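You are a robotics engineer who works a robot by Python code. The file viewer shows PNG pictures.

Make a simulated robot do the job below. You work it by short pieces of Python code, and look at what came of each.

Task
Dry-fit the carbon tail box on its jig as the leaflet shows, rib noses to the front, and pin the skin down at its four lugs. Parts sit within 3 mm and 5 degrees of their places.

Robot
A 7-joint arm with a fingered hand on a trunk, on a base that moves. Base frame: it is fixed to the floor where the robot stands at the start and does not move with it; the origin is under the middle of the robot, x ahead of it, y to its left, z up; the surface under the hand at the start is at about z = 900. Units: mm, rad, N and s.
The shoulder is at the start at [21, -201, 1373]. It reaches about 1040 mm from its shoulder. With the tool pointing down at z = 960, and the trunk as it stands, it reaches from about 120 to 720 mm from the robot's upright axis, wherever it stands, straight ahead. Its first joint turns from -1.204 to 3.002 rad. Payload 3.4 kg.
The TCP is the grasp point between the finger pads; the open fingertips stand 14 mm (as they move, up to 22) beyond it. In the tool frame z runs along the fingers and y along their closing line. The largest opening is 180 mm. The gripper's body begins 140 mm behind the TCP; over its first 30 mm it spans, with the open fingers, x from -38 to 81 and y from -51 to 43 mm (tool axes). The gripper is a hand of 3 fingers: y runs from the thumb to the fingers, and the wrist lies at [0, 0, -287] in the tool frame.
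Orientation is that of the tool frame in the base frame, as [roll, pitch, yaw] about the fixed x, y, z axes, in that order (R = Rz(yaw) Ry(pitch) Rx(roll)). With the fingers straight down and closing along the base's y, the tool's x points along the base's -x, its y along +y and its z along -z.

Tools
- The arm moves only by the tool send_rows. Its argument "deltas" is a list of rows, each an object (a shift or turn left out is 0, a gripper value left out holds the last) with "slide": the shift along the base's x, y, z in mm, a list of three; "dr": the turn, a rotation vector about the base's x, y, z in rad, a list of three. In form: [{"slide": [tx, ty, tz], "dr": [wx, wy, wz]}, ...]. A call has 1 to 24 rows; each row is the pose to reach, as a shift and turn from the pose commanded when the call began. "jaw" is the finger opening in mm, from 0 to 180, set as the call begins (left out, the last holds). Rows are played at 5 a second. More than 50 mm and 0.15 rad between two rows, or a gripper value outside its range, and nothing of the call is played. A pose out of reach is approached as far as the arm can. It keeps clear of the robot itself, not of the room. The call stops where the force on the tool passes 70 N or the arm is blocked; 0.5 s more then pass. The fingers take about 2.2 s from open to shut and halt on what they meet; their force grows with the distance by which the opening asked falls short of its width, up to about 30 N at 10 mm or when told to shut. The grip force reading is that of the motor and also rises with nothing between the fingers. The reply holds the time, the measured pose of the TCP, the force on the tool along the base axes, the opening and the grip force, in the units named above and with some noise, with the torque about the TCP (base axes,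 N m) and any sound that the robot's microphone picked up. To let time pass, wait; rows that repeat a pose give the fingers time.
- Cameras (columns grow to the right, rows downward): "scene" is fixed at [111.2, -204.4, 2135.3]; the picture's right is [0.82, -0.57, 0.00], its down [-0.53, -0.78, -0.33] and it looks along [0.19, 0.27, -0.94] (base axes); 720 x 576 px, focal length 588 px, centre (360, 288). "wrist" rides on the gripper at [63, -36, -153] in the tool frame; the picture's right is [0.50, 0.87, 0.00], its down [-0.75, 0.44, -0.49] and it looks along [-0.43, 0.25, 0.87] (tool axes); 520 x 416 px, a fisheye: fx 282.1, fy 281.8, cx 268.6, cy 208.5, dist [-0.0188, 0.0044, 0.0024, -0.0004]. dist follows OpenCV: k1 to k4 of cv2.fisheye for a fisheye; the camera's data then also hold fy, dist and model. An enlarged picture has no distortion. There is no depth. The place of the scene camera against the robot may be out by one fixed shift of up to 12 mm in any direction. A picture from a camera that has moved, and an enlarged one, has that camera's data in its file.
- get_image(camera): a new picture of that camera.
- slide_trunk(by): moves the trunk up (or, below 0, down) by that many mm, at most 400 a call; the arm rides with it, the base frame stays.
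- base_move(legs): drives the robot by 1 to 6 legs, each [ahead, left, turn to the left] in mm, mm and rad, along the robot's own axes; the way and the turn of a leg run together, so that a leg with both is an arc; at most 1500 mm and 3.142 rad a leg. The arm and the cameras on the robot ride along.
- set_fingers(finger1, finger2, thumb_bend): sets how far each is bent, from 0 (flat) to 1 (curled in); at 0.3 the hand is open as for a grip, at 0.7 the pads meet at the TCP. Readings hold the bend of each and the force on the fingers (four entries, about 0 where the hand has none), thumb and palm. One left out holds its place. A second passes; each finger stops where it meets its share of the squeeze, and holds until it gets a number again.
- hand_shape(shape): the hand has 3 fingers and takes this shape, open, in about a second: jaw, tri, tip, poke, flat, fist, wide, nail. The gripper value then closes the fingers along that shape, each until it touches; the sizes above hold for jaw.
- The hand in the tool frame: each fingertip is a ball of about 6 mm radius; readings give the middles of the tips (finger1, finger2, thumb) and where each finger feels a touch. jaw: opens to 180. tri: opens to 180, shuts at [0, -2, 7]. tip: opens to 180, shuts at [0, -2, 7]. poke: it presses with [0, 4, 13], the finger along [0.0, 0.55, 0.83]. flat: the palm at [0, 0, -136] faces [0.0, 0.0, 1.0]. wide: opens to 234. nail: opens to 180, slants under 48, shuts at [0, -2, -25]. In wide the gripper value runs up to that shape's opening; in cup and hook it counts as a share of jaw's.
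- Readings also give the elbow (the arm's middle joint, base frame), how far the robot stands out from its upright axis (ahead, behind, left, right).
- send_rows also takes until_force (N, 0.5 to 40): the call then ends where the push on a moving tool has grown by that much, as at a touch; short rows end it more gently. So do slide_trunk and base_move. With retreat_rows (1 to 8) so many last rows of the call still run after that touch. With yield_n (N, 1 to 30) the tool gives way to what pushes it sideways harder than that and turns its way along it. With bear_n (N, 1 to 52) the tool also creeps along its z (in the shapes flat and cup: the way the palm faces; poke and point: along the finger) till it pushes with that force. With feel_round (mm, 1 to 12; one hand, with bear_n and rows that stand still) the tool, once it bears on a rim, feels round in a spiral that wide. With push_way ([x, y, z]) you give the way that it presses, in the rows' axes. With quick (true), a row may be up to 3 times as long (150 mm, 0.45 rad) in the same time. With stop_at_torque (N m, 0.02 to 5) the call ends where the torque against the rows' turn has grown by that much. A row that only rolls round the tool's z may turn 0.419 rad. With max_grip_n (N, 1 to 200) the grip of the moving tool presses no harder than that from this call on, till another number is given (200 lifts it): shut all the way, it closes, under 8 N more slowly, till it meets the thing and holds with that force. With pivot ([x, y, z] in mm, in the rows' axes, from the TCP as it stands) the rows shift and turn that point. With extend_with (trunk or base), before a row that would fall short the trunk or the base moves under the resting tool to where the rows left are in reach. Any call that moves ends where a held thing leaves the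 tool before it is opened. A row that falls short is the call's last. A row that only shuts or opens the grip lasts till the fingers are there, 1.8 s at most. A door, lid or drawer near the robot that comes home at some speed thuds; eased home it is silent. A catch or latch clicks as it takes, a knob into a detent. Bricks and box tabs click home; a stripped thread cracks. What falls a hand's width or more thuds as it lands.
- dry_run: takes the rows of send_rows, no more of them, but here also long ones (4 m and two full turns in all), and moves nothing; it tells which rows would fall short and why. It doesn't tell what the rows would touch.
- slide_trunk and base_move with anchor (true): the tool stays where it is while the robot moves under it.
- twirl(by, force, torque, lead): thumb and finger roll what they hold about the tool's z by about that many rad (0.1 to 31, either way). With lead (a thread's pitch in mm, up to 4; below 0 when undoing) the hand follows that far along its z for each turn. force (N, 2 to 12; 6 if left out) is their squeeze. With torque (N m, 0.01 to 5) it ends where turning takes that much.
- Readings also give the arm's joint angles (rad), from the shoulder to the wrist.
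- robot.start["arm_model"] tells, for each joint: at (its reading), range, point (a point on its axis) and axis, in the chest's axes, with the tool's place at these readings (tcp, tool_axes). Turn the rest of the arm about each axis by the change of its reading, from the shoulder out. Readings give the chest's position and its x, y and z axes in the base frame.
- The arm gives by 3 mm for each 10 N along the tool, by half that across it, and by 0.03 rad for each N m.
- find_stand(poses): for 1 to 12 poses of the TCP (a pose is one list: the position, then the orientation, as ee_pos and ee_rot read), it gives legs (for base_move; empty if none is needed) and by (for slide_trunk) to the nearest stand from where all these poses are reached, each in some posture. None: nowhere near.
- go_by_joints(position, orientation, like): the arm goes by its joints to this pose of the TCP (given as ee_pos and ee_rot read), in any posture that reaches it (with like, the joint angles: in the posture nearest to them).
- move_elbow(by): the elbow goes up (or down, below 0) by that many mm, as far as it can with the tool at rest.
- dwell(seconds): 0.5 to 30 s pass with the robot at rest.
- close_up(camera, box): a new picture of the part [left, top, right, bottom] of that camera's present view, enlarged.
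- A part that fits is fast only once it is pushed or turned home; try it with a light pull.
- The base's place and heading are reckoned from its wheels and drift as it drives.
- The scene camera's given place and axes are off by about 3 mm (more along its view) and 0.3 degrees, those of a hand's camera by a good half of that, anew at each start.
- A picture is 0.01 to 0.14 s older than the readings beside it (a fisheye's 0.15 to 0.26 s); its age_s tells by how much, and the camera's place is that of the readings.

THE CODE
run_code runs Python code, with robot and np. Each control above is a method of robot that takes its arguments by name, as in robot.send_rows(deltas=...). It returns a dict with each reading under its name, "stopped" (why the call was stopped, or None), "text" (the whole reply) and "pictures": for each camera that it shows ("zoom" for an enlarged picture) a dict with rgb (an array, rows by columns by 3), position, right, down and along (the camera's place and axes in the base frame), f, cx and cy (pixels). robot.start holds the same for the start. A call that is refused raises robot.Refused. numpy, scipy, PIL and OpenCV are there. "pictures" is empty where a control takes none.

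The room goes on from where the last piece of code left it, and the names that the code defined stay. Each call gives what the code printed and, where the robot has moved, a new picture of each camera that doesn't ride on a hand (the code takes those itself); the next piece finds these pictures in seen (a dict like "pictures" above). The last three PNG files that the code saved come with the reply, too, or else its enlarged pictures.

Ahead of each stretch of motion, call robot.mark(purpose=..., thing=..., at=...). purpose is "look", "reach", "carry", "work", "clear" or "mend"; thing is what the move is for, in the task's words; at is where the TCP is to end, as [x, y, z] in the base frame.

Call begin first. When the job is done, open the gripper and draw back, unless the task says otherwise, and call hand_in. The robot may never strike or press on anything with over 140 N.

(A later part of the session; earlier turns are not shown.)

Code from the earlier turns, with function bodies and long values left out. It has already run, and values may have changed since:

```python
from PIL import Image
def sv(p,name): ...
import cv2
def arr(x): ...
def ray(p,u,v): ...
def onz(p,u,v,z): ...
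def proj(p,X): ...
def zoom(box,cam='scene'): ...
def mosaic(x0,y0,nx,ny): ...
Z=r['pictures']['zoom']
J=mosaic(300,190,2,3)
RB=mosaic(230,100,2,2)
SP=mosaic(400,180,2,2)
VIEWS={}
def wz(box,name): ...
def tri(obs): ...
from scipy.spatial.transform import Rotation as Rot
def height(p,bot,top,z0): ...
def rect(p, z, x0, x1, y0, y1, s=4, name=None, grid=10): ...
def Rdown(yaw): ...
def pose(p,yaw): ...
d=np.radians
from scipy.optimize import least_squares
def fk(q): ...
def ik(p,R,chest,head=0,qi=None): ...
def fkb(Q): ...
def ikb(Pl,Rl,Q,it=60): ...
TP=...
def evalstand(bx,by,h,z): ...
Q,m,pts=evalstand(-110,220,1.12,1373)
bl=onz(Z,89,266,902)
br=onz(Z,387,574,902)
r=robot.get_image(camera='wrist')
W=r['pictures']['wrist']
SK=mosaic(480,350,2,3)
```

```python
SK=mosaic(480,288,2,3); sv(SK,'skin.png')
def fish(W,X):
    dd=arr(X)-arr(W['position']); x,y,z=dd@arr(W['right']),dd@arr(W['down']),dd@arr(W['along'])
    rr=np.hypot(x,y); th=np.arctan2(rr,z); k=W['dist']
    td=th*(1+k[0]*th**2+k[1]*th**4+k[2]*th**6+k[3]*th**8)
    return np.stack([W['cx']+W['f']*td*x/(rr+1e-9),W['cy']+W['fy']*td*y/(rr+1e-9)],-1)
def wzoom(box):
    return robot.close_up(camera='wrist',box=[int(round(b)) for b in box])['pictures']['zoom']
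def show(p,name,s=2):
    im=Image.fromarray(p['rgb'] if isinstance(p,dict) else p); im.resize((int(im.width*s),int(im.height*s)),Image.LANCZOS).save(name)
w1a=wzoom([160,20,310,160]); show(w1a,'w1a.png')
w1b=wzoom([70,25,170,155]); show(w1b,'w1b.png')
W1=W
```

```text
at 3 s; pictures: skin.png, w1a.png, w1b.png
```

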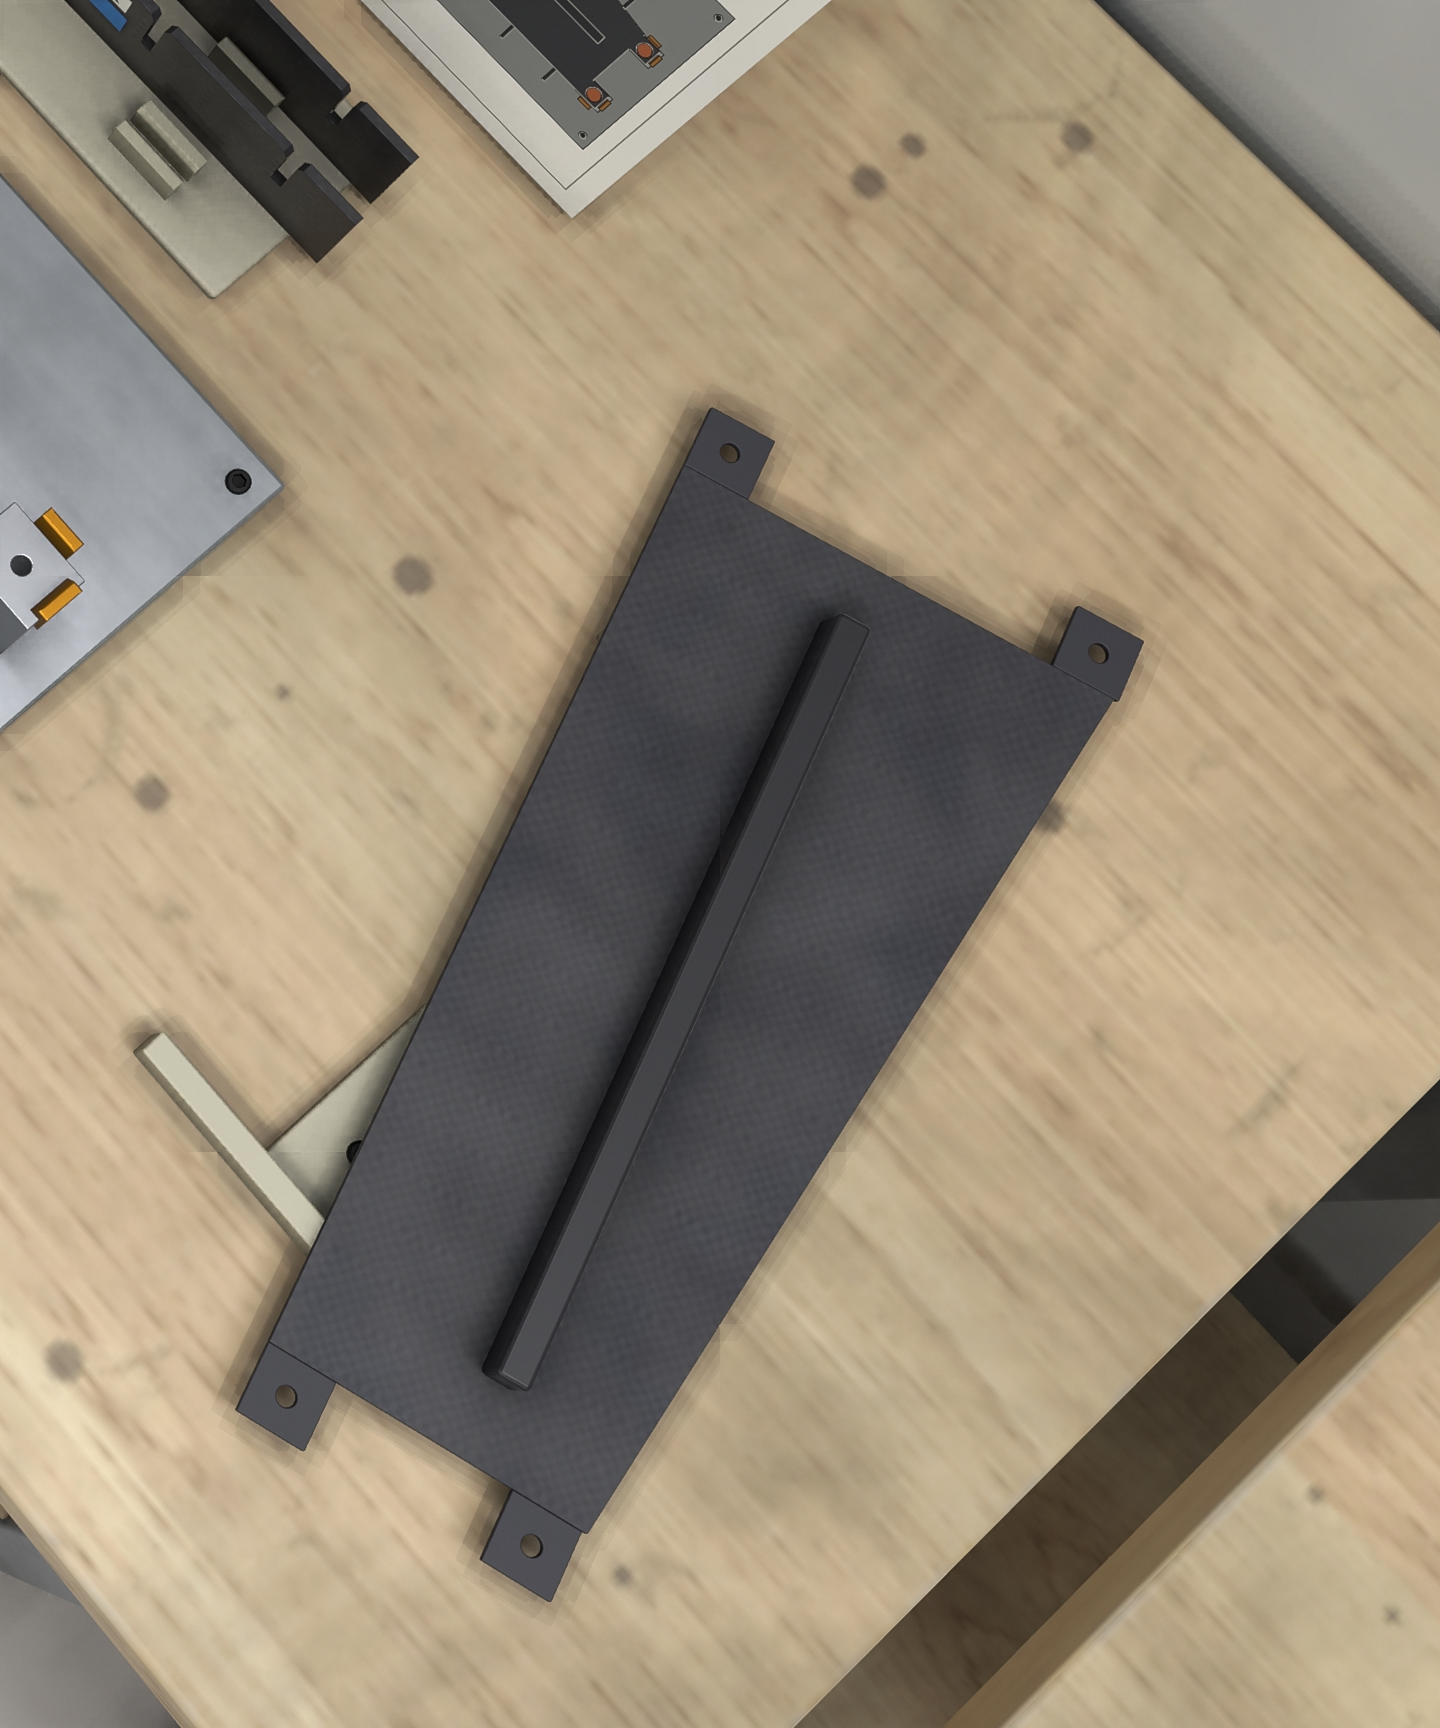

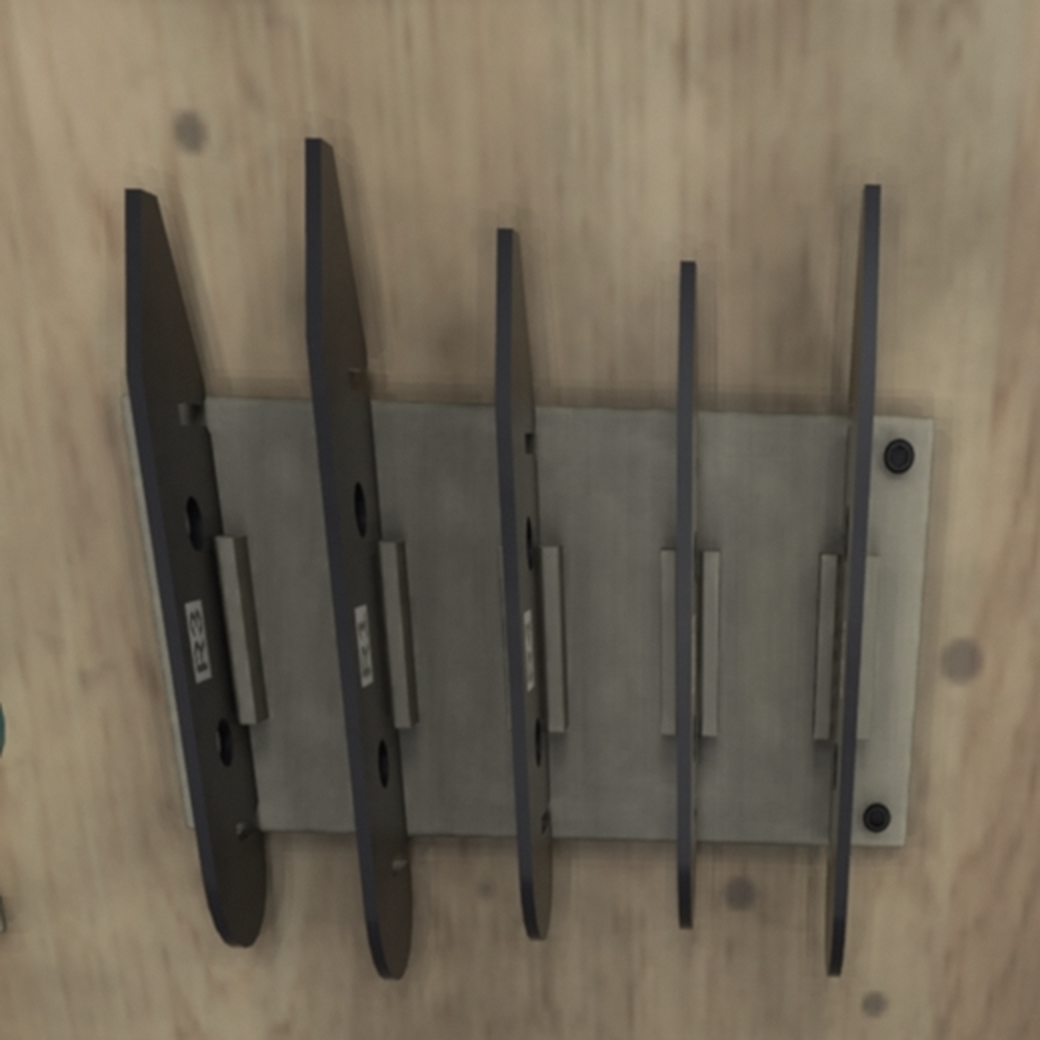

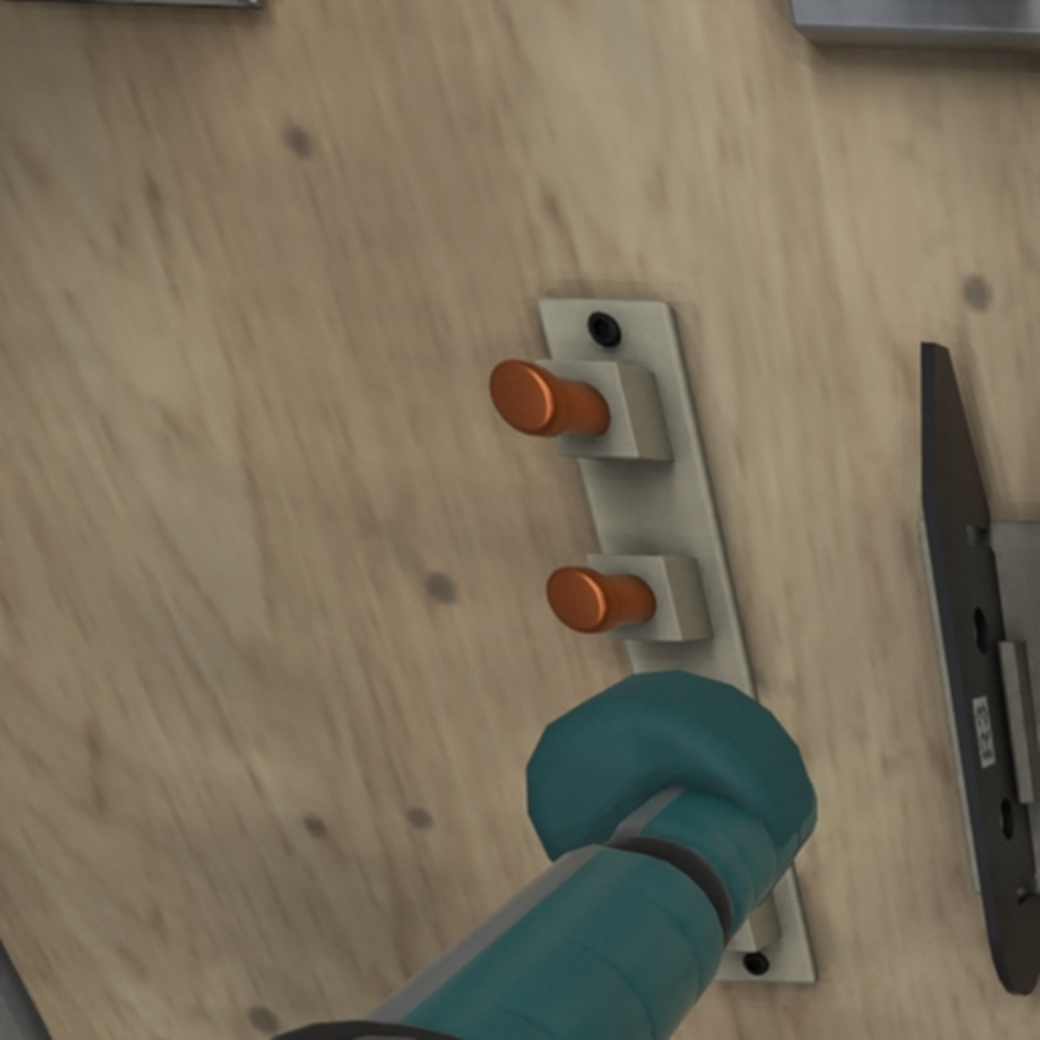

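```python
from scipy import ndimage as ndi
def blob(p,uv,rad,dbg=None):
    u,v=uv; h=int(rad*2.6+6); im=p['rgb']
    x0,y0=int(u)-h,int(v)-h
    if x0<0 or y0<0 or x0+2*h>im.shape[1] or y0+2*h>im.shape[0]: 
        x0=max(x0,0);y0=max(y0,0)
    P=im[y0:y0+2*h,x0:x0+2*h].astype(float)
    if P.shape[0]<h or P.shape[1]<h: return None
    g=ndi.gaussian_filter(P.mean(2),0.7)
    yy,xx=np.mgrid[:g.shape[0],:g.shape[1]]+0.5
    gs=ndi.gaussian_filter(g,rad*0.5); w=np.hypot(xx-(u-x0),yy-(v-y0))<rad*1.3
    if not w.any(): return None
    k=np.argmin(np.where(w,gs,1e9)); cu,cv_=xx.flat[k],yy.flat[k]
    for it in range(3):
        rr=np.hypot(xx-cu,yy-cv_)
        lo=np.median(g[rr<rad*0.7]); hi=np.median(g[(rr>rad*1.35)&(rr<rad*1.7)])
        m=ndi.binary_fill_holes((g<(lo+hi)/2)&(rr<rad*1.7)); lab,n=ndi.label(m); l=lab[int(cv_),int(cu)]
        if l==0: return None
        m=lab==l; cu,cv_=xx[m].mean(),yy[m].mean()
    if dbg is not None:
        Q=P.astype(np.uint8).copy(); Q[m^ndi.binary_erosion(m)]=(255,0,0); dbg.append(cv2.resize(Q,(130,130),interpolation=cv2.INTER_CUBIC))
    return cu+x0,cv_+y0,np.sqrt(m.sum()/np.pi)/rad,hi-lo
def sheet(dbg,names,name='dbg.png',n=8):
    rows=(len(dbg)+n-1)//n; M=np.zeros((rows*130,n*130,3),np.uint8)
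    for i,(q,t) in enumerate(zip(dbg,names)):
        q=q.copy(); cv2.putText(q,t,(2,12),0,0.4,(255,255,0),1); M[130*(i//n):130*(i//n+1),130*(i%n):130*(i%n+1)]=q
    Image.fromarray(M).save(name)
LM={};OBS=[];CAM={}
def camof(p): return arr(p['position']),Rot.from_matrix(np.c_[arr(p['right']),arr(p['down']),arr(p['along'])]).as_matrix()
def addobs(view,p,lm,u,v,sig): 
    OBS.append((view,lm,(u-p['cx'])/p['f'],(v-p['cy'])/p['f'],sig/p['f']))
    CAM.setdefault(view,camof(p))
SL=[('sFR',J,834,1484,13,914),('sRR',J,1318,1069,13,914),('sRL',J,568,243,11.5,914),('sFL',J,97,595,12,914),
('hFR',J,910,1316,11,960),('hRR',J,1101,1153,11,960),('hRL',J,530,302,10,960),('hFL',J,236,522,10,960),
('sP1',RB,1027,521,11,906),('sB1',RB,160,682,11,906),('sB2',RB,314,867,11.5,906),
('k1',J,1233,1381,17,900),('k2',J,1013,1441,16,900),('k3',RB,824,716,11,900),('k4',RB,182,809,16,900),('k5',RB,212,580,13,900),('k6',RB,62,583,10,900),
('k7',RB,1061,298,12,900),('k8',RB,1008,132,10,900),('k9',RB,1073,76,9,900),('k10',RB,1253,493,9,900),('k11',SK,412,575,19,900),('k12',SK,868,182,16,900),('k13',SK,912,145,11,900),('k14',SK,63,1360,18,900),('k15',J,102,737,10,900)]
dbg=[];nm=[];LR={}
for n,p,u,v,rad,z in SL:
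    b_=blob(p,(u,v),rad,dbg); nm.append(n)
    X=onz(p,b_[0],b_[1],z); LM[n]=X; LR[n]=rad*b_[2]*np.linalg.norm(X-p['position'])/p['f']
    addobs('S',p,n,b_[0],b_[1],1.0 if n[0]=='k' else 0.4); print(n,np.round(b_,2),X,round(LR[n],1))
for n,p,u,v,rad in [('sFR',VIEWS['w0a'],220,144,8),('sRR',VIEWS['w0a'],43.5,461,6.5),('hFR',VIEWS['w0a'],233,262,6.5),('hRR',VIEWS['w0a'],154.5,393.5,5.5),('sRL',VIEWS['w0b'],510.5,252,6),('sP1',VIEWS['w0b'],507,345,5),('k1',VIEWS['w0a'],22,297.5,9),('k2',VIEWS['w0a'],121.5,214,10),('k11',VIEWS['w0c'],387.5,391,5),('k14',VIEWS['w0c'],389,119,6.5),('k10',VIEWS['w0b'],403,382,3.5)]:
    b_=blob(p,(u,v),rad,dbg); nm.append('0'+n); addobs('V0',p,n,b_[0],b_[1],0.7 if n[0]=='k' else 0.35)
for n,p,u,v,rad in [('sB2',w1a,449.5,228,8),('sB1',w1a,438,409,7),('k3',w1a,95,66,9),('k4',w1a,480,330,11),('k5',w1a,370,446,8),('k6',w1a,437,502,6),('sP1',w1b,302,164.5,8.5),('k10',w1b,149,71,7),('k7',w1b,220.5,294,7.5),('k8',w1b,209.5,409,5.5),('k9',w1b,157.5,413,5.5)]:
    b_=blob(p,(u,v),rad,dbg); nm.append('1'+n); addobs('V1',p,n,b_[0],b_[1],0.9 if n[0]=='k' else 0.35)
sheet(dbg,nm)
```

```text
sFR [ 834.6  1484.87    1.04  202.73] [ 306.24 -203.09  914.  ] 4.7
sRR [1318.42 1069.55    1.02  118.24] [ 531.4  -186.26  914.  ] 4.8
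sRL [568.24 244.84   1.02  99.84] [500.23 220.69 914.  ] 4.5
sFL [ 97.92 595.84   1.02 176.73] [275.52 203.67 914.  ] 4.5
hFR [ 909.95 1316.49    1.01  162.72] [ 351.95 -174.15  960.  ] 3.8
hRR [1101.49 1153.58    0.96  133.05] [ 437.57 -167.74  960.  ] 3.7
hRL [529.86 302.53   0.93  89.27] [460.62 193.87 960.  ] 3.4
hFL [235.84 522.66   0.97 139.32] [324.82 183.57 960.  ] 3.5
sP1 [1027.84  521.51    1.03  115.85] [582.07 307.13 906.  ] 4.6
sB1 [161.09 682.47   1.06 100.21] [264.6  440.43 906.  ] 4.6
sB2 [314.47 867.08   1.04  94.18] [272.14 340.73 906.  ] 4.6
k1 [1232.12 1381.67    1.01   42.07] [ 441.99 -253.1   900.  ] 6.2
k2 [1013.74 1442.07    1.01   38.89] [ 367.56 -226.48  900.  ] 5.8
k3 [824.79 716.37   0.96  46.64] [469.55 285.17 900.  ] 4.1
k4 [183.24 809.87   1.01  33.42] [244.16 392.25 900.  ] 6.3
k5 [213.34 581.8    0.96  28.67] [305.07 469.57 900.  ] 5.0
k6 [ 62.85 583.12   1.02  42.36] [256.07 502.62 900.  ] 4.1
k7 [1063.54  298.5     0.93   36.78] [656.17 384.11 900.  ] 4.7
k8 [1008.94  132.78    0.9    33.12] [684.26 460.86 900.  ] 3.9
k9 [1073.06   76.4     0.95   33.15] [722.33 468.13 900.  ] 3.7
k10 [1252.68  493.08    0.94   31.85] [665.3  269.34 900.  ] 3.4
k11 [413.49 575.61   1.01  42.16] [ 565.48 -246.74  900.  ] 7.1
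k12 [868.43 182.22   1.03  44.45] [ 796.51 -231.15  900.  ] 6.6
k13 [913.   145.59   1.05  42.14] [ 819.61 -230.09  900.  ] 4.7
k14 [  65.93 1361.75    1.08   49.57] [ 303.  -378.8  900. ] 6.9
k15 [102.59 737.75   0.96  36.38] [248.69 161.27 900.  ] 3.5
at 3 s; pictures: dbg.png
```

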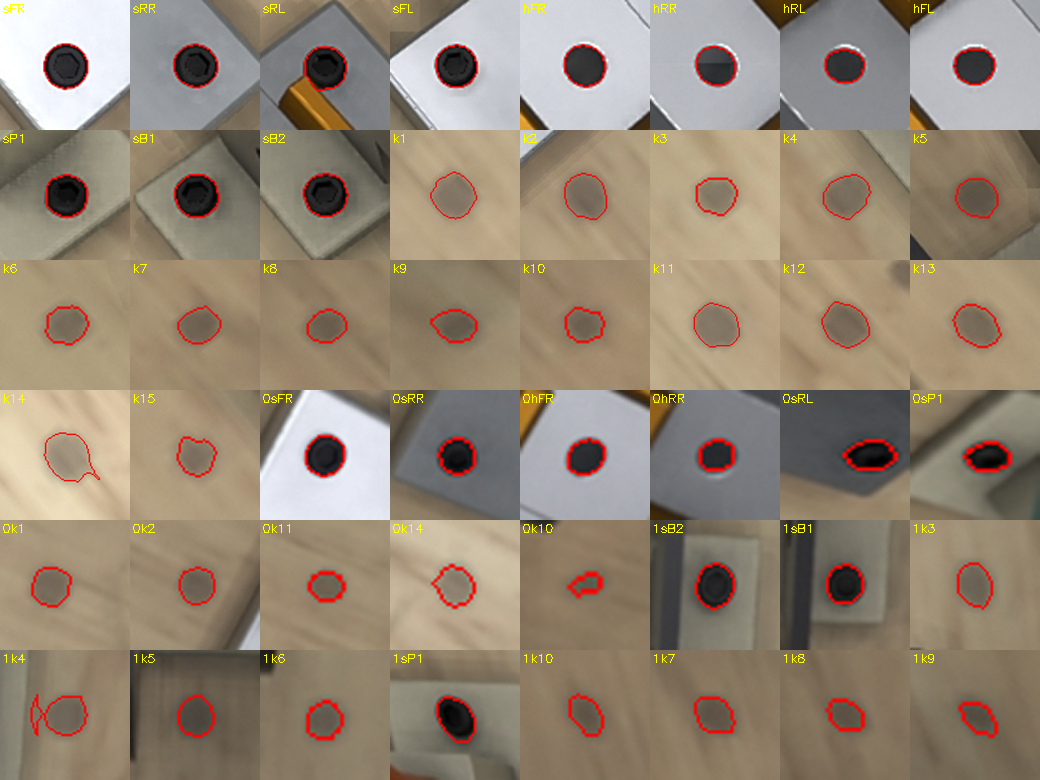

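```python
OBS=[o for o in OBS if (o[0],o[1]) not in [('V1','k4'),('V0','k10')]]
def grp(n):
    if n[0]=='k': return 'table'
    if n in('sFR','sRR','sRL','sFL'): return 'js'
    if n in('hFR','hRR','hRL','hFL'): return 'jh'
    if n[:2] in('sP','sB'): return 'rs'
    return n
CAL={}
def BA(verbose=True,sp=0.25,sr=0.001):
    views=sorted({o[0] for o in OBS}); lms=sorted({o[1] for o in OBS}); gs=sorted({grp(n) for n in lms})
    vi=np.array([views.index(o[0]) for o in OBS]); li=np.array([lms.index(o[1]) for o in OBS]); gi=np.array([gs.index(grp(n)) for n in lms])
    ob=np.array([o[2:] for o in OBS]); nv,nl=len(views),len(lms)
    P0=np.array([CAM[v][0] for v in views]); R0=np.array([CAM[v][1] for v in views]); isw=np.array([v!='S' for v in views])
    sg=np.array([[12,12,10,.006,.006,.012] if v=='S' else [10,10,.5,.002,.002,.012] if v=='V0' else [sp]*3+[sr]*3 for v in views])
    sm=np.array([1.7]*3+[.003]*3)
    x0=np.r_[np.zeros(6+6*nv),np.array([LM[n][:2] for n in lms]).ravel(),[np.mean([LM[n][2] for n in lms if grp(n)==g]) for g in gs]]
    def un(x):
        m=x[:6]*sm; V=x[6:6+6*nv].reshape(nv,6)*sg; X=np.c_[x[6+6*nv:6+6*nv+2*nl].reshape(nl,2),x[6+6*nv+2*nl:][gi]]
        P=P0+V[:,:3]+isw[:,None]*(R0@m[:3]); R=Rot.from_rotvec(V[:,3:]).as_matrix()@R0
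        R[isw]=R[isw]@Rot.from_rotvec(m[3:]).as_matrix()
        return m,V,X,P,R
    def f(x):
        m,V,X,P,R=un(x); c_=np.einsum('nji,nj->ni',R[vi],X[li]-P[vi])
        e=((c_[:,:2]/c_[:,2:]-ob[:,:2])/ob[:,2:]).ravel()
        e=np.sign(e)*np.sqrt(2*4*(np.sqrt(1+e**2/4)-1))
        return np.r_[e,x[:6+6*nv],(x[6+6*nv+2*nl:]-x0[6+6*nv+2*nl:])/20]
    s=least_squares(f,x0,method='lm'); m,V,X,P,R=un(s.x)
    C=np.linalg.pinv(s.jac.T@s.jac); sd=np.sqrt(np.diag(C))
    CAL.update(m=m,views={v:(P[i],R[i]) for i,v in enumerate(views)})
    for i,n in enumerate(lms): LM[n]=X[i]
    e=s.fun[:2*len(OBS)].reshape(-1,2)
    print('rms',np.sqrt((e**2).mean()).round(2),'n',len(OBS),'mount',m[:3],m[3:]*1e3,'+-',sd[:3]*1.7,sd[3:6]*3)
    print({g:(round(float(s.x[6+6*nv+2*nl+i]),1),round(float(sd[6+6*nv+2*nl+i]),1)) for i,g in enumerate(gs)})
    if verbose:
        for i,v in enumerate(views): print(v,V[i,:3],V[i,3:]*1e3)
        for i,n in enumerate(lms):
            if n[0]!='k': print(n,X[i],sd[6+6*nv+2*i:6+6*nv+2*i+2])
        print('bad',[(o[0],o[1],ee.round(1)) for o,ee in zip(OBS,e) if np.abs(ee).max()>2.5])
def cal(p,view=None):
    q=dict(p)
    if view is None and abs(p['position'][2]-2135.3)<.2: view='S'
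    if view in CAL['views']: P,R=CAL['views'][view]
    else:
        P,R=camof(p); P=P+R@CAL['m'][:3]; R=R@Rot.from_rotvec(CAL['m'][3:]).as_matrix()
    q.update(position=P,right=R[:,0],down=R[:,1],along=R[:,2]); return q
BA()
SPc=cal(SP); zt=LM['k1'][2]
for n,uv in dict(rR=(840,866),rL=(213,222),fR=(896,805),fL=(281,167)).items(): print(n,onz(SPc,*uv,zt+53))
```

```text
rms 0.17 n 46 mount [ 0.25  0.24 -0.05] [ 1.46 -2.93  0.8 ] +- [1.67 1.66 1.66] [2.03 2.15 2.68]
{'jh': (958.1, 4.2), 'js': (908.3, 4.6), 'rs': (899.3, 4.6), 'table': (892.5, 4.7)}
S [ 5.83  6.18 -0.29] [ 5.39  0.88 22.47]
V0 [ 9.66 -0.9  -0.07] [-0.4  -0.07 11.65]
V1 [-0.01 -0.    0.02] [-0.11 -0.16 -0.32]
hFL [321.41 201.97 958.08] [1.98 2.33]
hFR [ 356.31 -156.18  958.08] [2.51 4.5 ]
hRL [457.33 215.34 958.08] [2.51 2.25]
hRR [ 441.82 -147.85  958.08] [2.77 4.46]
sB1 [255.87 461.71 899.31] [2.02 2.32]
sB2 [265.7  361.1  899.31] [1.97 2.03]
sFL [271.95 222.56 908.3 ] [1.98 2.19]
sFR [ 311.69 -185.91  908.3 ] [2.51 4.72]
sP1 [578.41 334.19 899.31] [3.23 2.21]
sRL [497.57 244.71 908.3 ] [2.71 2.24]
sRR [ 537.35 -163.91  908.3 ] [3.28 4.62]
bad []
rR [ 618.52 -114.93  945.54]
rL [581.77 209.05 945.54]
fR [ 649.15 -108.36  945.54]
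fL [616.57 213.64 945.54]
at 3 s; pictures: none, as the robot has not moved
```

```python
ST={}
def upd(r):
    if 'ee_pos' in r: ST.update({k:v for k,v in r.items() if k!='pictures'})
    return r
ST.update(ee_pos=[297.2,435.2,1249.4],ee_rot=[3.138,-0.002,-1.965])
def cur(): return arr(ST['ee_pos']),Rot.from_euler('xyz',ST['ee_rot']).as_matrix()
from scipy.interpolate import PchipInterpolator
def path(wps,step=42,rstep=0.125,ease=True,start=None):
    p0,R0=cur() if start is None else start
    pts=[np.zeros(6)]
    for p,R in wps: pts.append(np.r_[arr(p)-p0,Rot.from_matrix(R@R0.T).as_rotvec()])
    pts=np.array(pts); sc=np.r_[[1/step]*3,[1/rstep]*3]
    seg=lambda D:np.maximum(np.linalg.norm(D[:,:3]/step,axis=1),np.linalg.norm(D[:,3:]/rstep,axis=1))
    s=np.r_[0,np.cumsum(seg(np.diff(pts,axis=0))+1e-6)]
    F=PchipInterpolator(s,pts) if len(pts)>2 else (lambda t:np.outer(t/s[-1],pts[1]))
    tt=np.linspace(0,s[-1],600); D=F(tt); L_=np.r_[0,np.cumsum(seg(np.diff(D,axis=0)))]; Lt=L_[-1]
    for n in range(1,60):
        w=np.ones(n)
        if ease: w=np.minimum(1,np.minimum((np.arange(n)+1)/2.2,(n-np.arange(n))/2.8))
        if w.max()*Lt/w.sum()<=1: break
    u=np.cumsum(w)/w.sum()*Lt; D=F(np.interp(u,L_,tt))
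    return [dict(slide=[round(float(x),2) for x in q[:3]],dr=[round(float(x),4) for x in q[3:]]) for q in D]
def brief(r):
    p,R=cur(); e=Rot.from_matrix(R@np.diag([-1.,1,-1])).as_euler('zyx')
    print('t',r.get('time'),'pos',p,'yaw',round(np.degrees(np.arctan2(-R[0,1],R[1,1]))%360,2),'z-axis*1e3',R[:2,2]*1e3,'F',r.get('contact_force'),'M',r.get('moment'),'open',r.get('opening'),'grip',r.get('gripper_force'),'stopped',r.get('stopped'))
    for l in r['text'].split('\n'):
        if not l.startswith(('time','ee_','contact_force','moment','opening','gripper_force','shape','bend','elbow','trunk','robot x','stands','chest')): print('   ',l)
def go(wps,step=42,rstep=0.125,ease=True,hold=0,dry=False,start=None,**kw):
    rows=path(wps,step,rstep,ease,start); rows+= [rows[-1]]*hold
    if dry: print(len(rows),robot.dry_run(deltas=rows)['text']); return
    r=upd(robot.send_rows(deltas=rows,**kw)); brief(r); return r
WV={}
def wpic(name=None,s=2):
    W=robot.get_image(camera='wrist')['pictures']['wrist']
    if name: show(W,name,s)
    return W
def look(view,names=None,tol=6,add=True):
    W=wpic(); WV[view]=W; Wc=cal(W); dbg=[];nm=[]
    for n in (names or LM):
        X=LM[n]; uv=fish(Wc,X)
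        if not(14<uv[0]<506 and 14<uv[1]<402) or np.hypot(uv[0]-260,uv[1]-208)>290: continue
        dist=np.linalg.norm(X-Wc['position']); h=max(24,282*LR[n]/dist*4)
        p=wzoom([max(uv[0]-h,0),max(uv[1]-h,0),min(uv[0]+h,520),min(uv[1]+h,416)]); pc=cal(p)
        th=np.linspace(0,6.28,24,endpoint=False); ring=proj(pc,X+LR[n]*np.c_[np.cos(th),np.sin(th),0*th]); q=proj(pc,X)
        rad=np.sqrt(cv2.contourArea(ring.astype(np.float32))/np.pi); rr=np.linalg.norm(ring-q,axis=1)
        if rr.max()/rr.min()>2: continue
        dd=[]; b_=blob(p,q,rad*1.08,dd)
        if b_ is None: continue
        col=p['rgb'][int(b_[1]),int(b_[0])].astype(int); err=np.hypot(b_[0]-q[0],b_[1]-q[1])/rad*LR[n]
        ok=0.8<b_[2]<1.2 and b_[3]>(15 if n[0]=='k' else 30) and err<tol and col[1]-col[0]<14
        if ok:
            dbg+=dd; nm.append(n+' %.1f'%err)
            if add: addobs(view,p,n,b_[0],b_[1],p['f']/dist*(0.35 if n[0]=='k' else 0.12))
    if dbg: sheet(dbg,nm)
    print(view,nm); return W
go([((463,222,1130),Rdown(d(83))),((598,48,1030),Rdown(d(96)))],dry=True)
robot.mark(purpose='reach',thing='rear spar',at=[598,48,935])
go([((463,222,1130),Rdown(d(83)))],jaw=70,hold=1)
W=look('V2'); show(W,'w.png')
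```

```text
15 every row is in reach
fingertips at the last pose, as now bent (base frame): [[555.0, -40.0, 1024.0], [538.0, 125.0, 1024.0], [690.0, 58.0, 1024.0]]
t 7.2 pos [ 457.8  222.7 1129.8] yaw 83.0 z-axis*1e3 [-0.59  0.07] F [0.4, 0.5, -0.2] M [0.0, -0.06, 0.01] open 69.9 grip 0.1 stopped None
    finger forces: [0.0, 0.0, 0.0, 0.1, 0.0, 0.0]
    fingertips: [[36.3, 20.9, 7.1], [-35.8, 20.8, 6.7], [0.5, -41.5, 7.3]]
    joint angles: [-0.873, 1.084, 1.292, 2.07, -1.693, 2.023, 1.328]
    joints allow a turn about the tool's z of: [1.571, -4.189]
V2 []
at 7 s; pictures: scene, w.png
```

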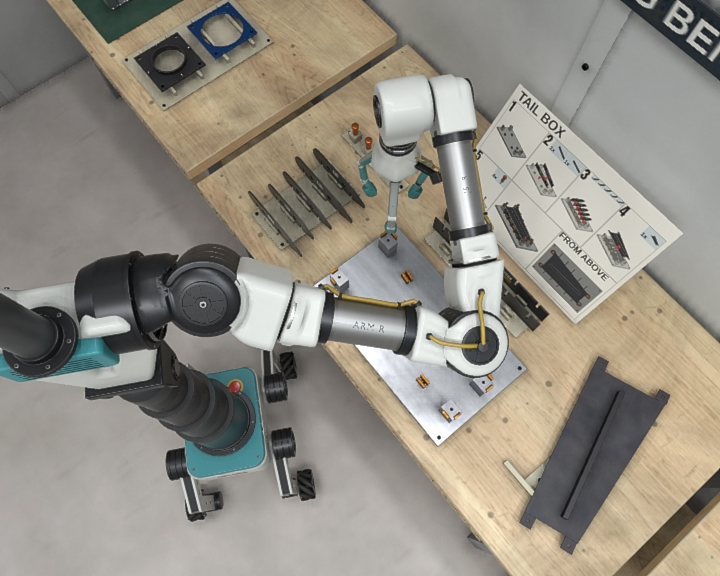

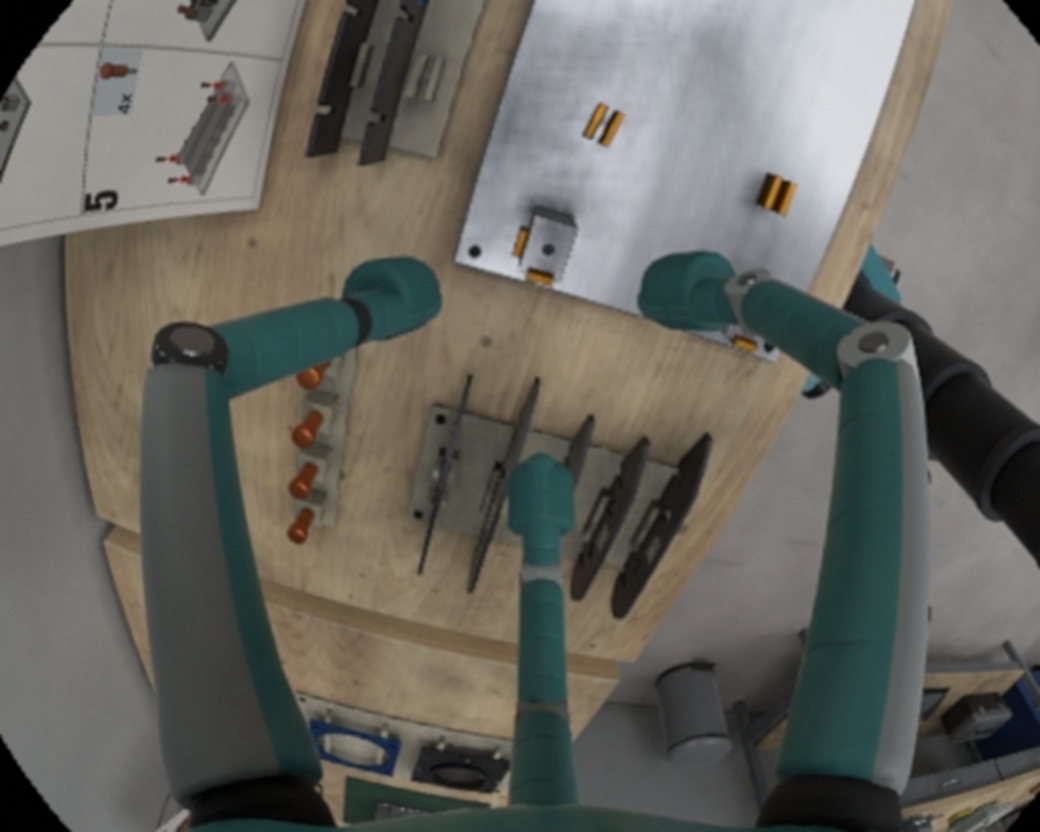

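```python
W=WV['V2']; Wc=cal(W); im=cv2.resize(W['rgb'],None,fx=2,fy=2,interpolation=cv2.INTER_CUBIC)
for n,X in LM.items():
    uv=fish(Wc,X)*2; cv2.circle(im,tuple(int(x) for x in uv),3,(255,0,0),-1); cv2.putText(im,n,tuple(int(x)+5 for x in uv),0,0.4,(255,0,0),1)
Image.fromarray(im).save('w.png'); print({k:v for k,v in W.items() if k!='rgb'}); print(ST['robot x, y, heading'],ST['chest position'])
```

```text
{'position': array([ 487.3,  156.4, 1284.3]), 'right': array([-0.92, -0.39,  0.  ]), 'down': array([-0.34,  0.8 ,  0.49]), 'along': array([-0.19,  0.45, -0.87]), 'f': 282.1, 'cx': 268.6, 'cy': 208.5, 'fy': 281.8, 'dist': array([-0.02,  0.  ,  0.  , -0.  ]), 'model': 'fisheye', 'age_s': 0.207}
[-113.4, 209.3, 1.179] [-101.4, 208.1, 1375.0]
at 7 s; pictures: w.png
```

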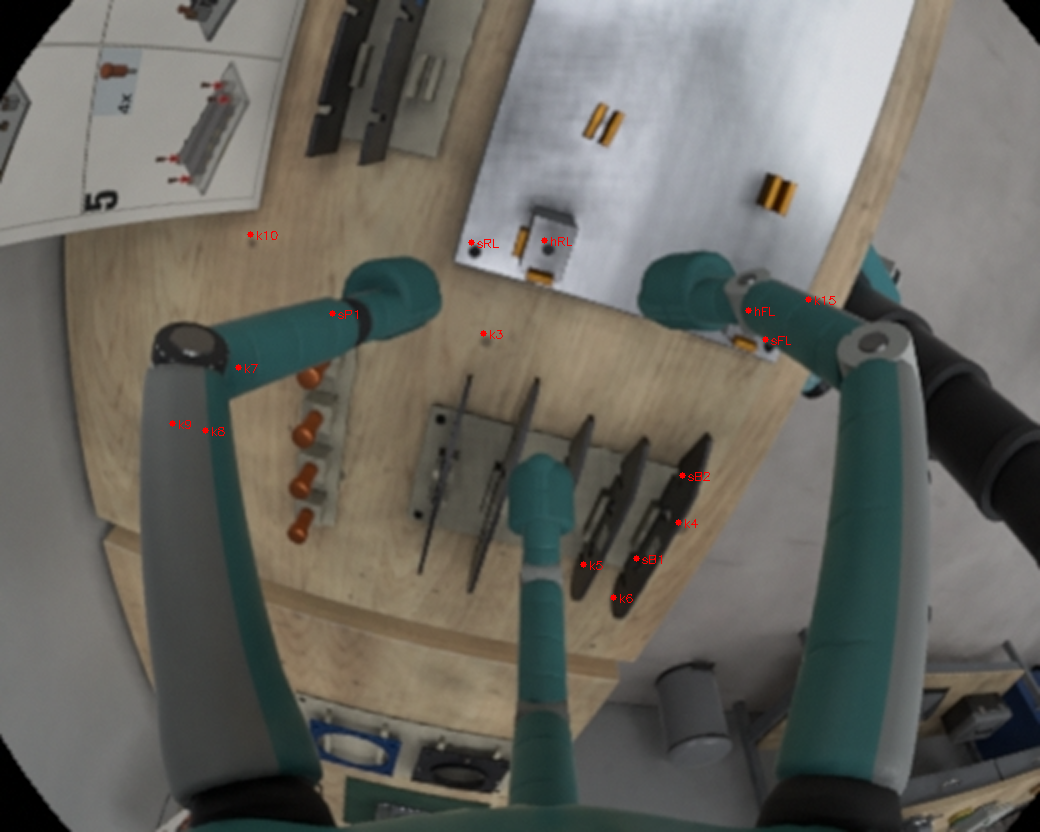

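```python
off=onz(cal(wzoom([213,101,261,149])),260,260,0)*0
for n in LM: LM[n]=LM[n]+np.array([-3.5,5,0])
W=look('V2',['sRL','hRL','k3','k10','sFL'],tol=8)
BA()
w2a=wzoom([140,0,260,100]); show(w2a,'w2a.png')
w2b=wzoom([280,40,410,120]); show(w2b,'w2b.png')
w2c=wzoom([200,175,370,320]); w2d=wzoom([125,170,195,285])
```

```text
V2 ['sRL 1.0', 'hRL 1.0', 'k3 1.9', 'k10 1.2']
rms 0.21 n 50 mount [ 1.13 -0.32 -0.33] [ 3.14 -1.98  2.12] +- [1.57 1.57 1.62] [1.77 1.94 2.02]
{'jh': (966.9, 2.1), 'js': (918.2, 2.2), 'rs': (909.1, 2.2), 'table': (902.8, 2.2)}
S [ 11.63  14.05 -14.47] [ 6.41  3.3  23.57]
V0 [10.78 10.13 -0.08] [-0.17 -0.21 13.51]
V1 [-0.05  0.01  0.08] [ 0.08 -0.11  0.14]
V2 [ 0.04 -0.02 -0.06] [-0.45 -0.07 -0.54]
hFL [319.96 203.35 966.89] [1.81 1.75]
hFR [ 354.47 -147.73  966.89] [2.08 2.18]
hRL [453.14 216.46 966.89] [1.66 1.62]
hRR [ 438.22 -139.5   966.89] [1.99 2.13]
sB1 [255.37 458.26 909.14] [1.88 1.8 ]
sB2 [265.06 359.58 909.14] [1.85 1.76]
sFL [271.33 223.54 918.21] [1.87 1.8 ]
sFR [ 310.65 -176.88  918.21] [2.17 2.27]
sP1 [571.49 333.17 909.14] [1.62 1.61]
sRL [492.3  245.29 918.21] [1.65 1.62]
sRR [ 531.6  -155.12  918.21] [1.98 2.14]
bad []
at 7 s; pictures: dbg.png, w2a.png, w2b.png
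```

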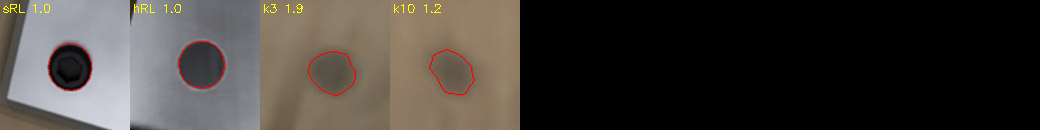

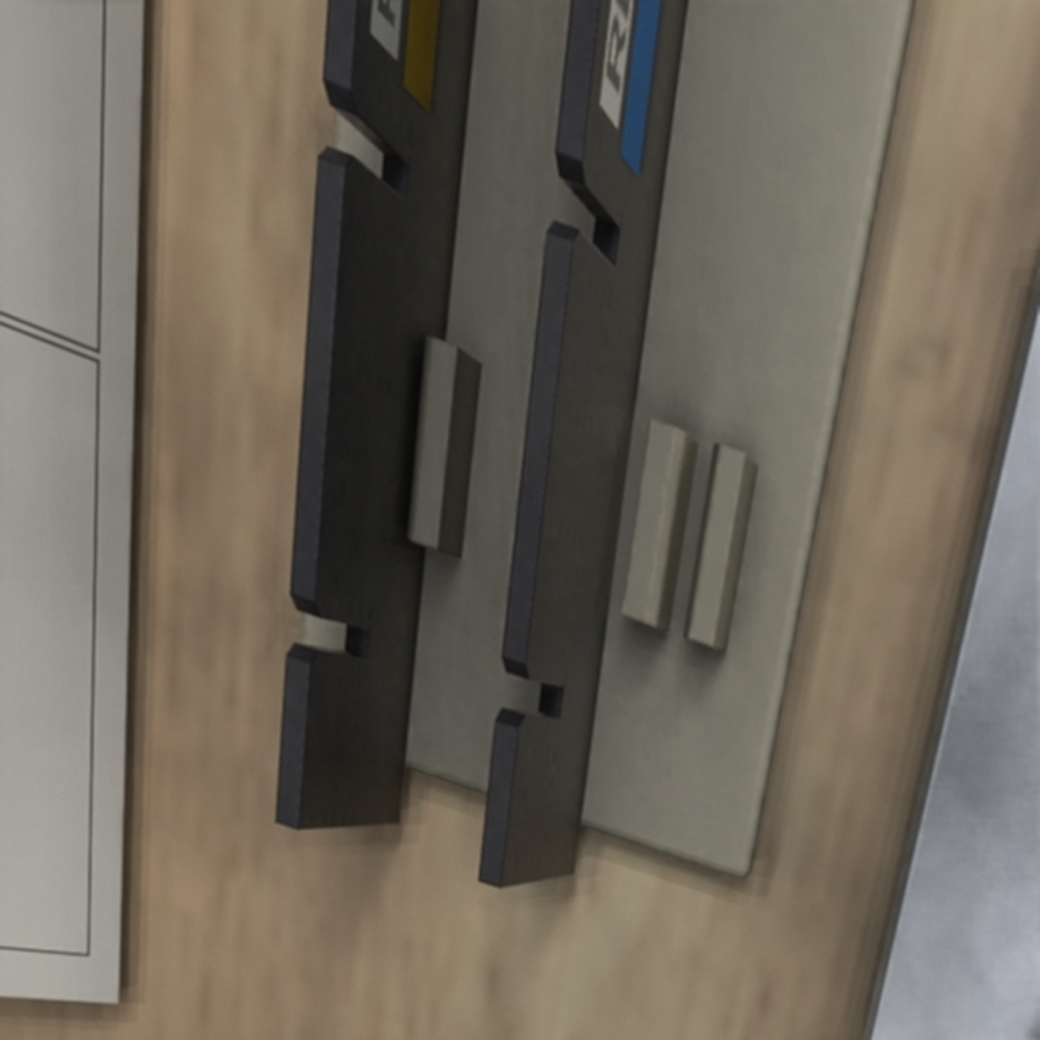

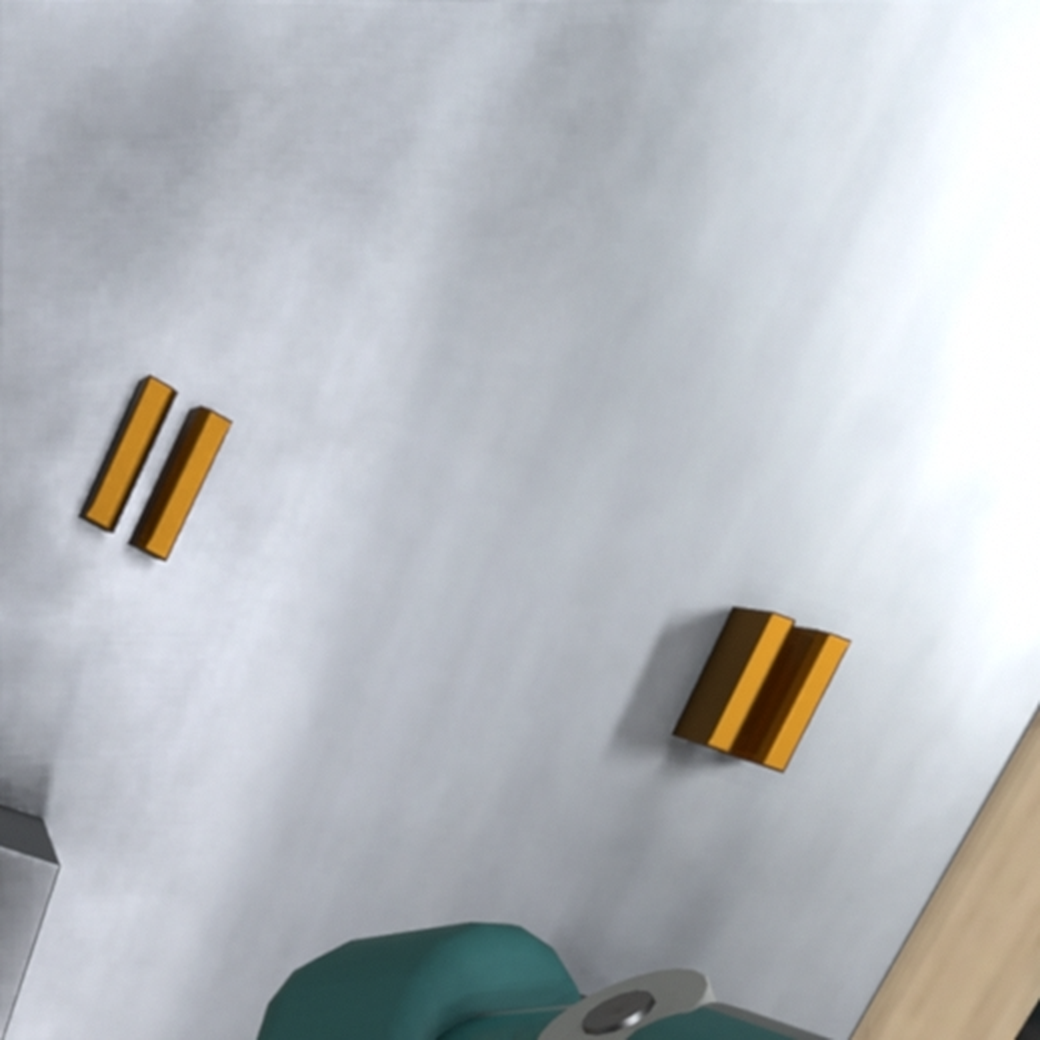

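```python
SPc=cal(SP); a2=cal(w2a,'V2'); b0=cal(VIEWS['w0b'],'V0')
for n,o in dict(rfar=[(SPc,218,219),(a2,479/2,882/2)],rnear=[(SPc,209,225),(a2,501/2,887/2)],rbot=[(SPc,195,282),(a2,573/2,874/2)],ffar=[(SPc,286,164),(a2,138,411)],fnear=[(SPc,277,170),(a2,149,414)],fbot=[(SPc,261,229),(a2,199.5,411.5)]).items(): print(n,*tri(o))
def plane(p,O,U,V,u0,u1,v0,v1,s=5,grid=10,gain=1.0):
    us=np.arange(u0,u1,1/s)+0.5/s; vs=np.arange(v1,v0,-1/s)-0.5/s
    Vv,Uu=np.meshgrid(vs,us,indexing='ij')
    X=arr(O)+Uu[...,None]*arr(U)+Vv[...,None]*arr(V)
    uv=(fish(p,X) if 'dist' in p else proj(p,X))-0.5
    im=cv2.remap(np.ascontiguousarray(p['rgb']),uv[...,0].astype(np.float32),uv[...,1].astype(np.float32),cv2.INTER_CUBIC)
    if gain!=1: im=(255*(im/255.)**(1/gain)).astype(np.uint8)
    if grid:
        for u in np.arange(np.ceil(u0/grid)*grid,u1,grid):
            x=int((u-u0)*s); cv2.line(im,(x,0),(x,8),(255,0,0),1); cv2.putText(im,'%d'%u,(x-8,20),0,0.35,(255,0,0),1)
            for v in np.arange(np.ceil(v0/grid)*grid,v1,grid): im[min(int((v1-v)*s),im.shape[0]-1),min(x,im.shape[1]-1)]=(255,0,0)
        for v in np.arange(np.ceil(v0/grid)*grid,v1,grid):
            y=int((v1-v)*s); cv2.line(im,(0,y),(8,y),(255,0,0),1); cv2.putText(im,'%d'%v,(10,y+4),0,0.35,(255,0,0),1)
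    return im
zb=tri([(SPc,195,282),(a2,573/2,874/2)])[0][2]
ims=[]
for bl,br in [((195,282),(797,910)),((261,229),(851,851))]:
    A_=onz(SPc,*bl,zb);B_=onz(SPc,*br,zb);U=(B_-A_)/np.linalg.norm(B_-A_); print(A_,B_,np.linalg.norm(B_-A_),np.degrees(np.arctan2(U[0],-U[1])))
    ims.append(plane(SPc,(A_+B_)/2,U,[0,0,1],-170,170,-10,65,5,gain=1.7))
Image.fromarray(np.vstack(ims)).save('face.png')
```

```text
rfar [576.77 210.19 955.3 ] [0.15 0.15]
rnear [572.44 209.46 956.44] [0.18 0.18]
rbot [572.34 209.34 908.75] [0.06 0.06]
ffar [611.19 214.77 954.89] [0.05 0.05]
fnear [606.64 214.01 956.43] [0.35 0.35]
fbot [606.57 213.95 907.9 ] [0.01 0.01]
[572.29 209.38 908.75] [ 607.32 -108.08  908.75] 319.3856898051577 6.296422839722217
[606.22 213.67 908.75] [ 637.12 -101.6   908.75] 316.78916997761297 5.5978843523771875
at 7 s; pictures: face.png
```

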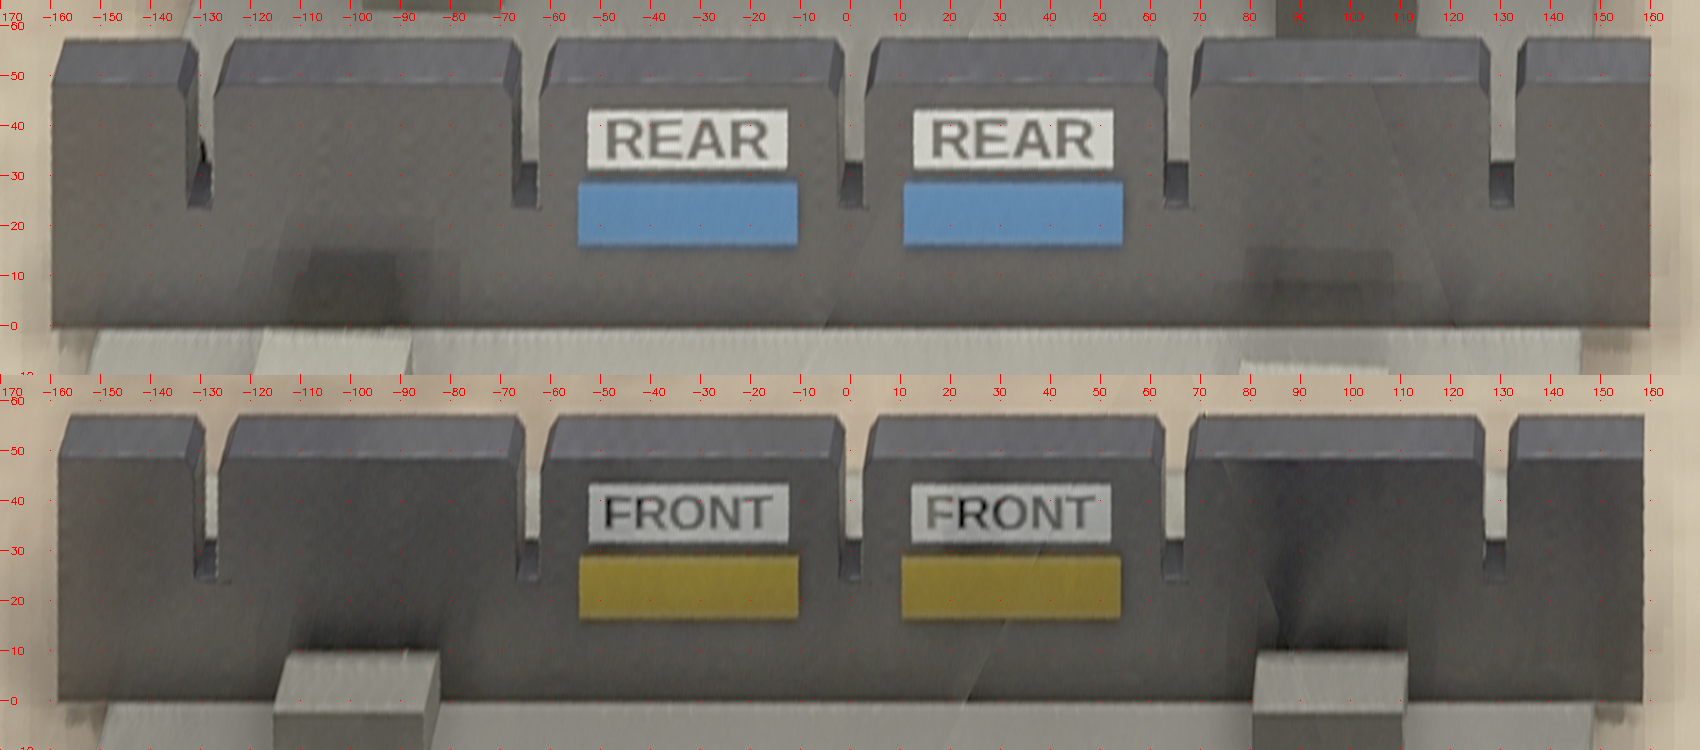

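```python
r=go([((587,68,1000),Rdown(d(96.3)))],jaw=24,hold=1)
W=look('V3'); show(W,'w.png'); BA()
```

```text
t 9.3 pos [ 588.1   68.  1003. ] yaw 96.06 z-axis*1e3 [0.48 1.06] F [0.3, 0.1, -0.7] M [-0.02, 0.0, 0.02] open 23.0 grip 0.1 stopped None
    finger forces: [0.0, 0.0, 0.0, 0.1, 0.1, 0.1]
    fingertips: [[15.5, 9.1, 6.9], [-16.3, 8.9, 6.8], [-0.1, -18.0, 7.0]]
    joint angles: [-0.988, 0.85, 1.295, 1.637, -1.941, 1.759, 0.435]
    joints allow a turn about the tool's z of: [2.618, -3.316]
V3 ['hRL 4.0']
rms 0.21 n 51 mount [ 1.02  0.8  -0.05] [ 3.57 -2.01 -0.01] +- [1.57 1.51 1.61] [1.71 1.92 1.66]
{'jh': (970.0, 1.8), 'js': (921.2, 1.9), 'rs': (911.9, 1.9), 'table': (905.7, 2.0)}
S [ 15.23  15.78 -17.42] [ 7.11  4.04 25.76]
V0 [11.69 13.39  0.08] [ 0.86 -0.29 13.74]
V1 [-0.01 -0.08  0.06] [-0.63 -0.18 -0.02]
V2 [0.03 0.19 0.04] [ 0.89 -0.18 -0.65]
V3 [-0.04 -0.12 -0.1 ] [-0.7  -0.18  0.46]
hFL [320.86 204.3  969.97] [1.77 1.68]
hFR [ 355.9  -144.94  969.97] [2.02 1.95]
hRL [453.35 217.61 969.97] [1.66 1.51]
hRR [ 439.16 -136.57  969.97] [1.96 1.86]
sB1 [256.08 458.22 911.93] [1.83 1.71]
sB2 [265.92 360.01 911.93] [1.8  1.69]
sFL [272.44 224.43 921.23] [1.82 1.73]
sFR [ 312.41 -173.97  921.23] [2.08 2.03]
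sP1 [570.96 334.27 911.93] [1.6 1.4]
sRL [492.23 246.46 921.23] [1.64 1.48]
sRR [ 532.14 -151.84  921.23] [1.95 1.8 ]
bad []
at 9 s; pictures: scene, dbg.png, w.png
```

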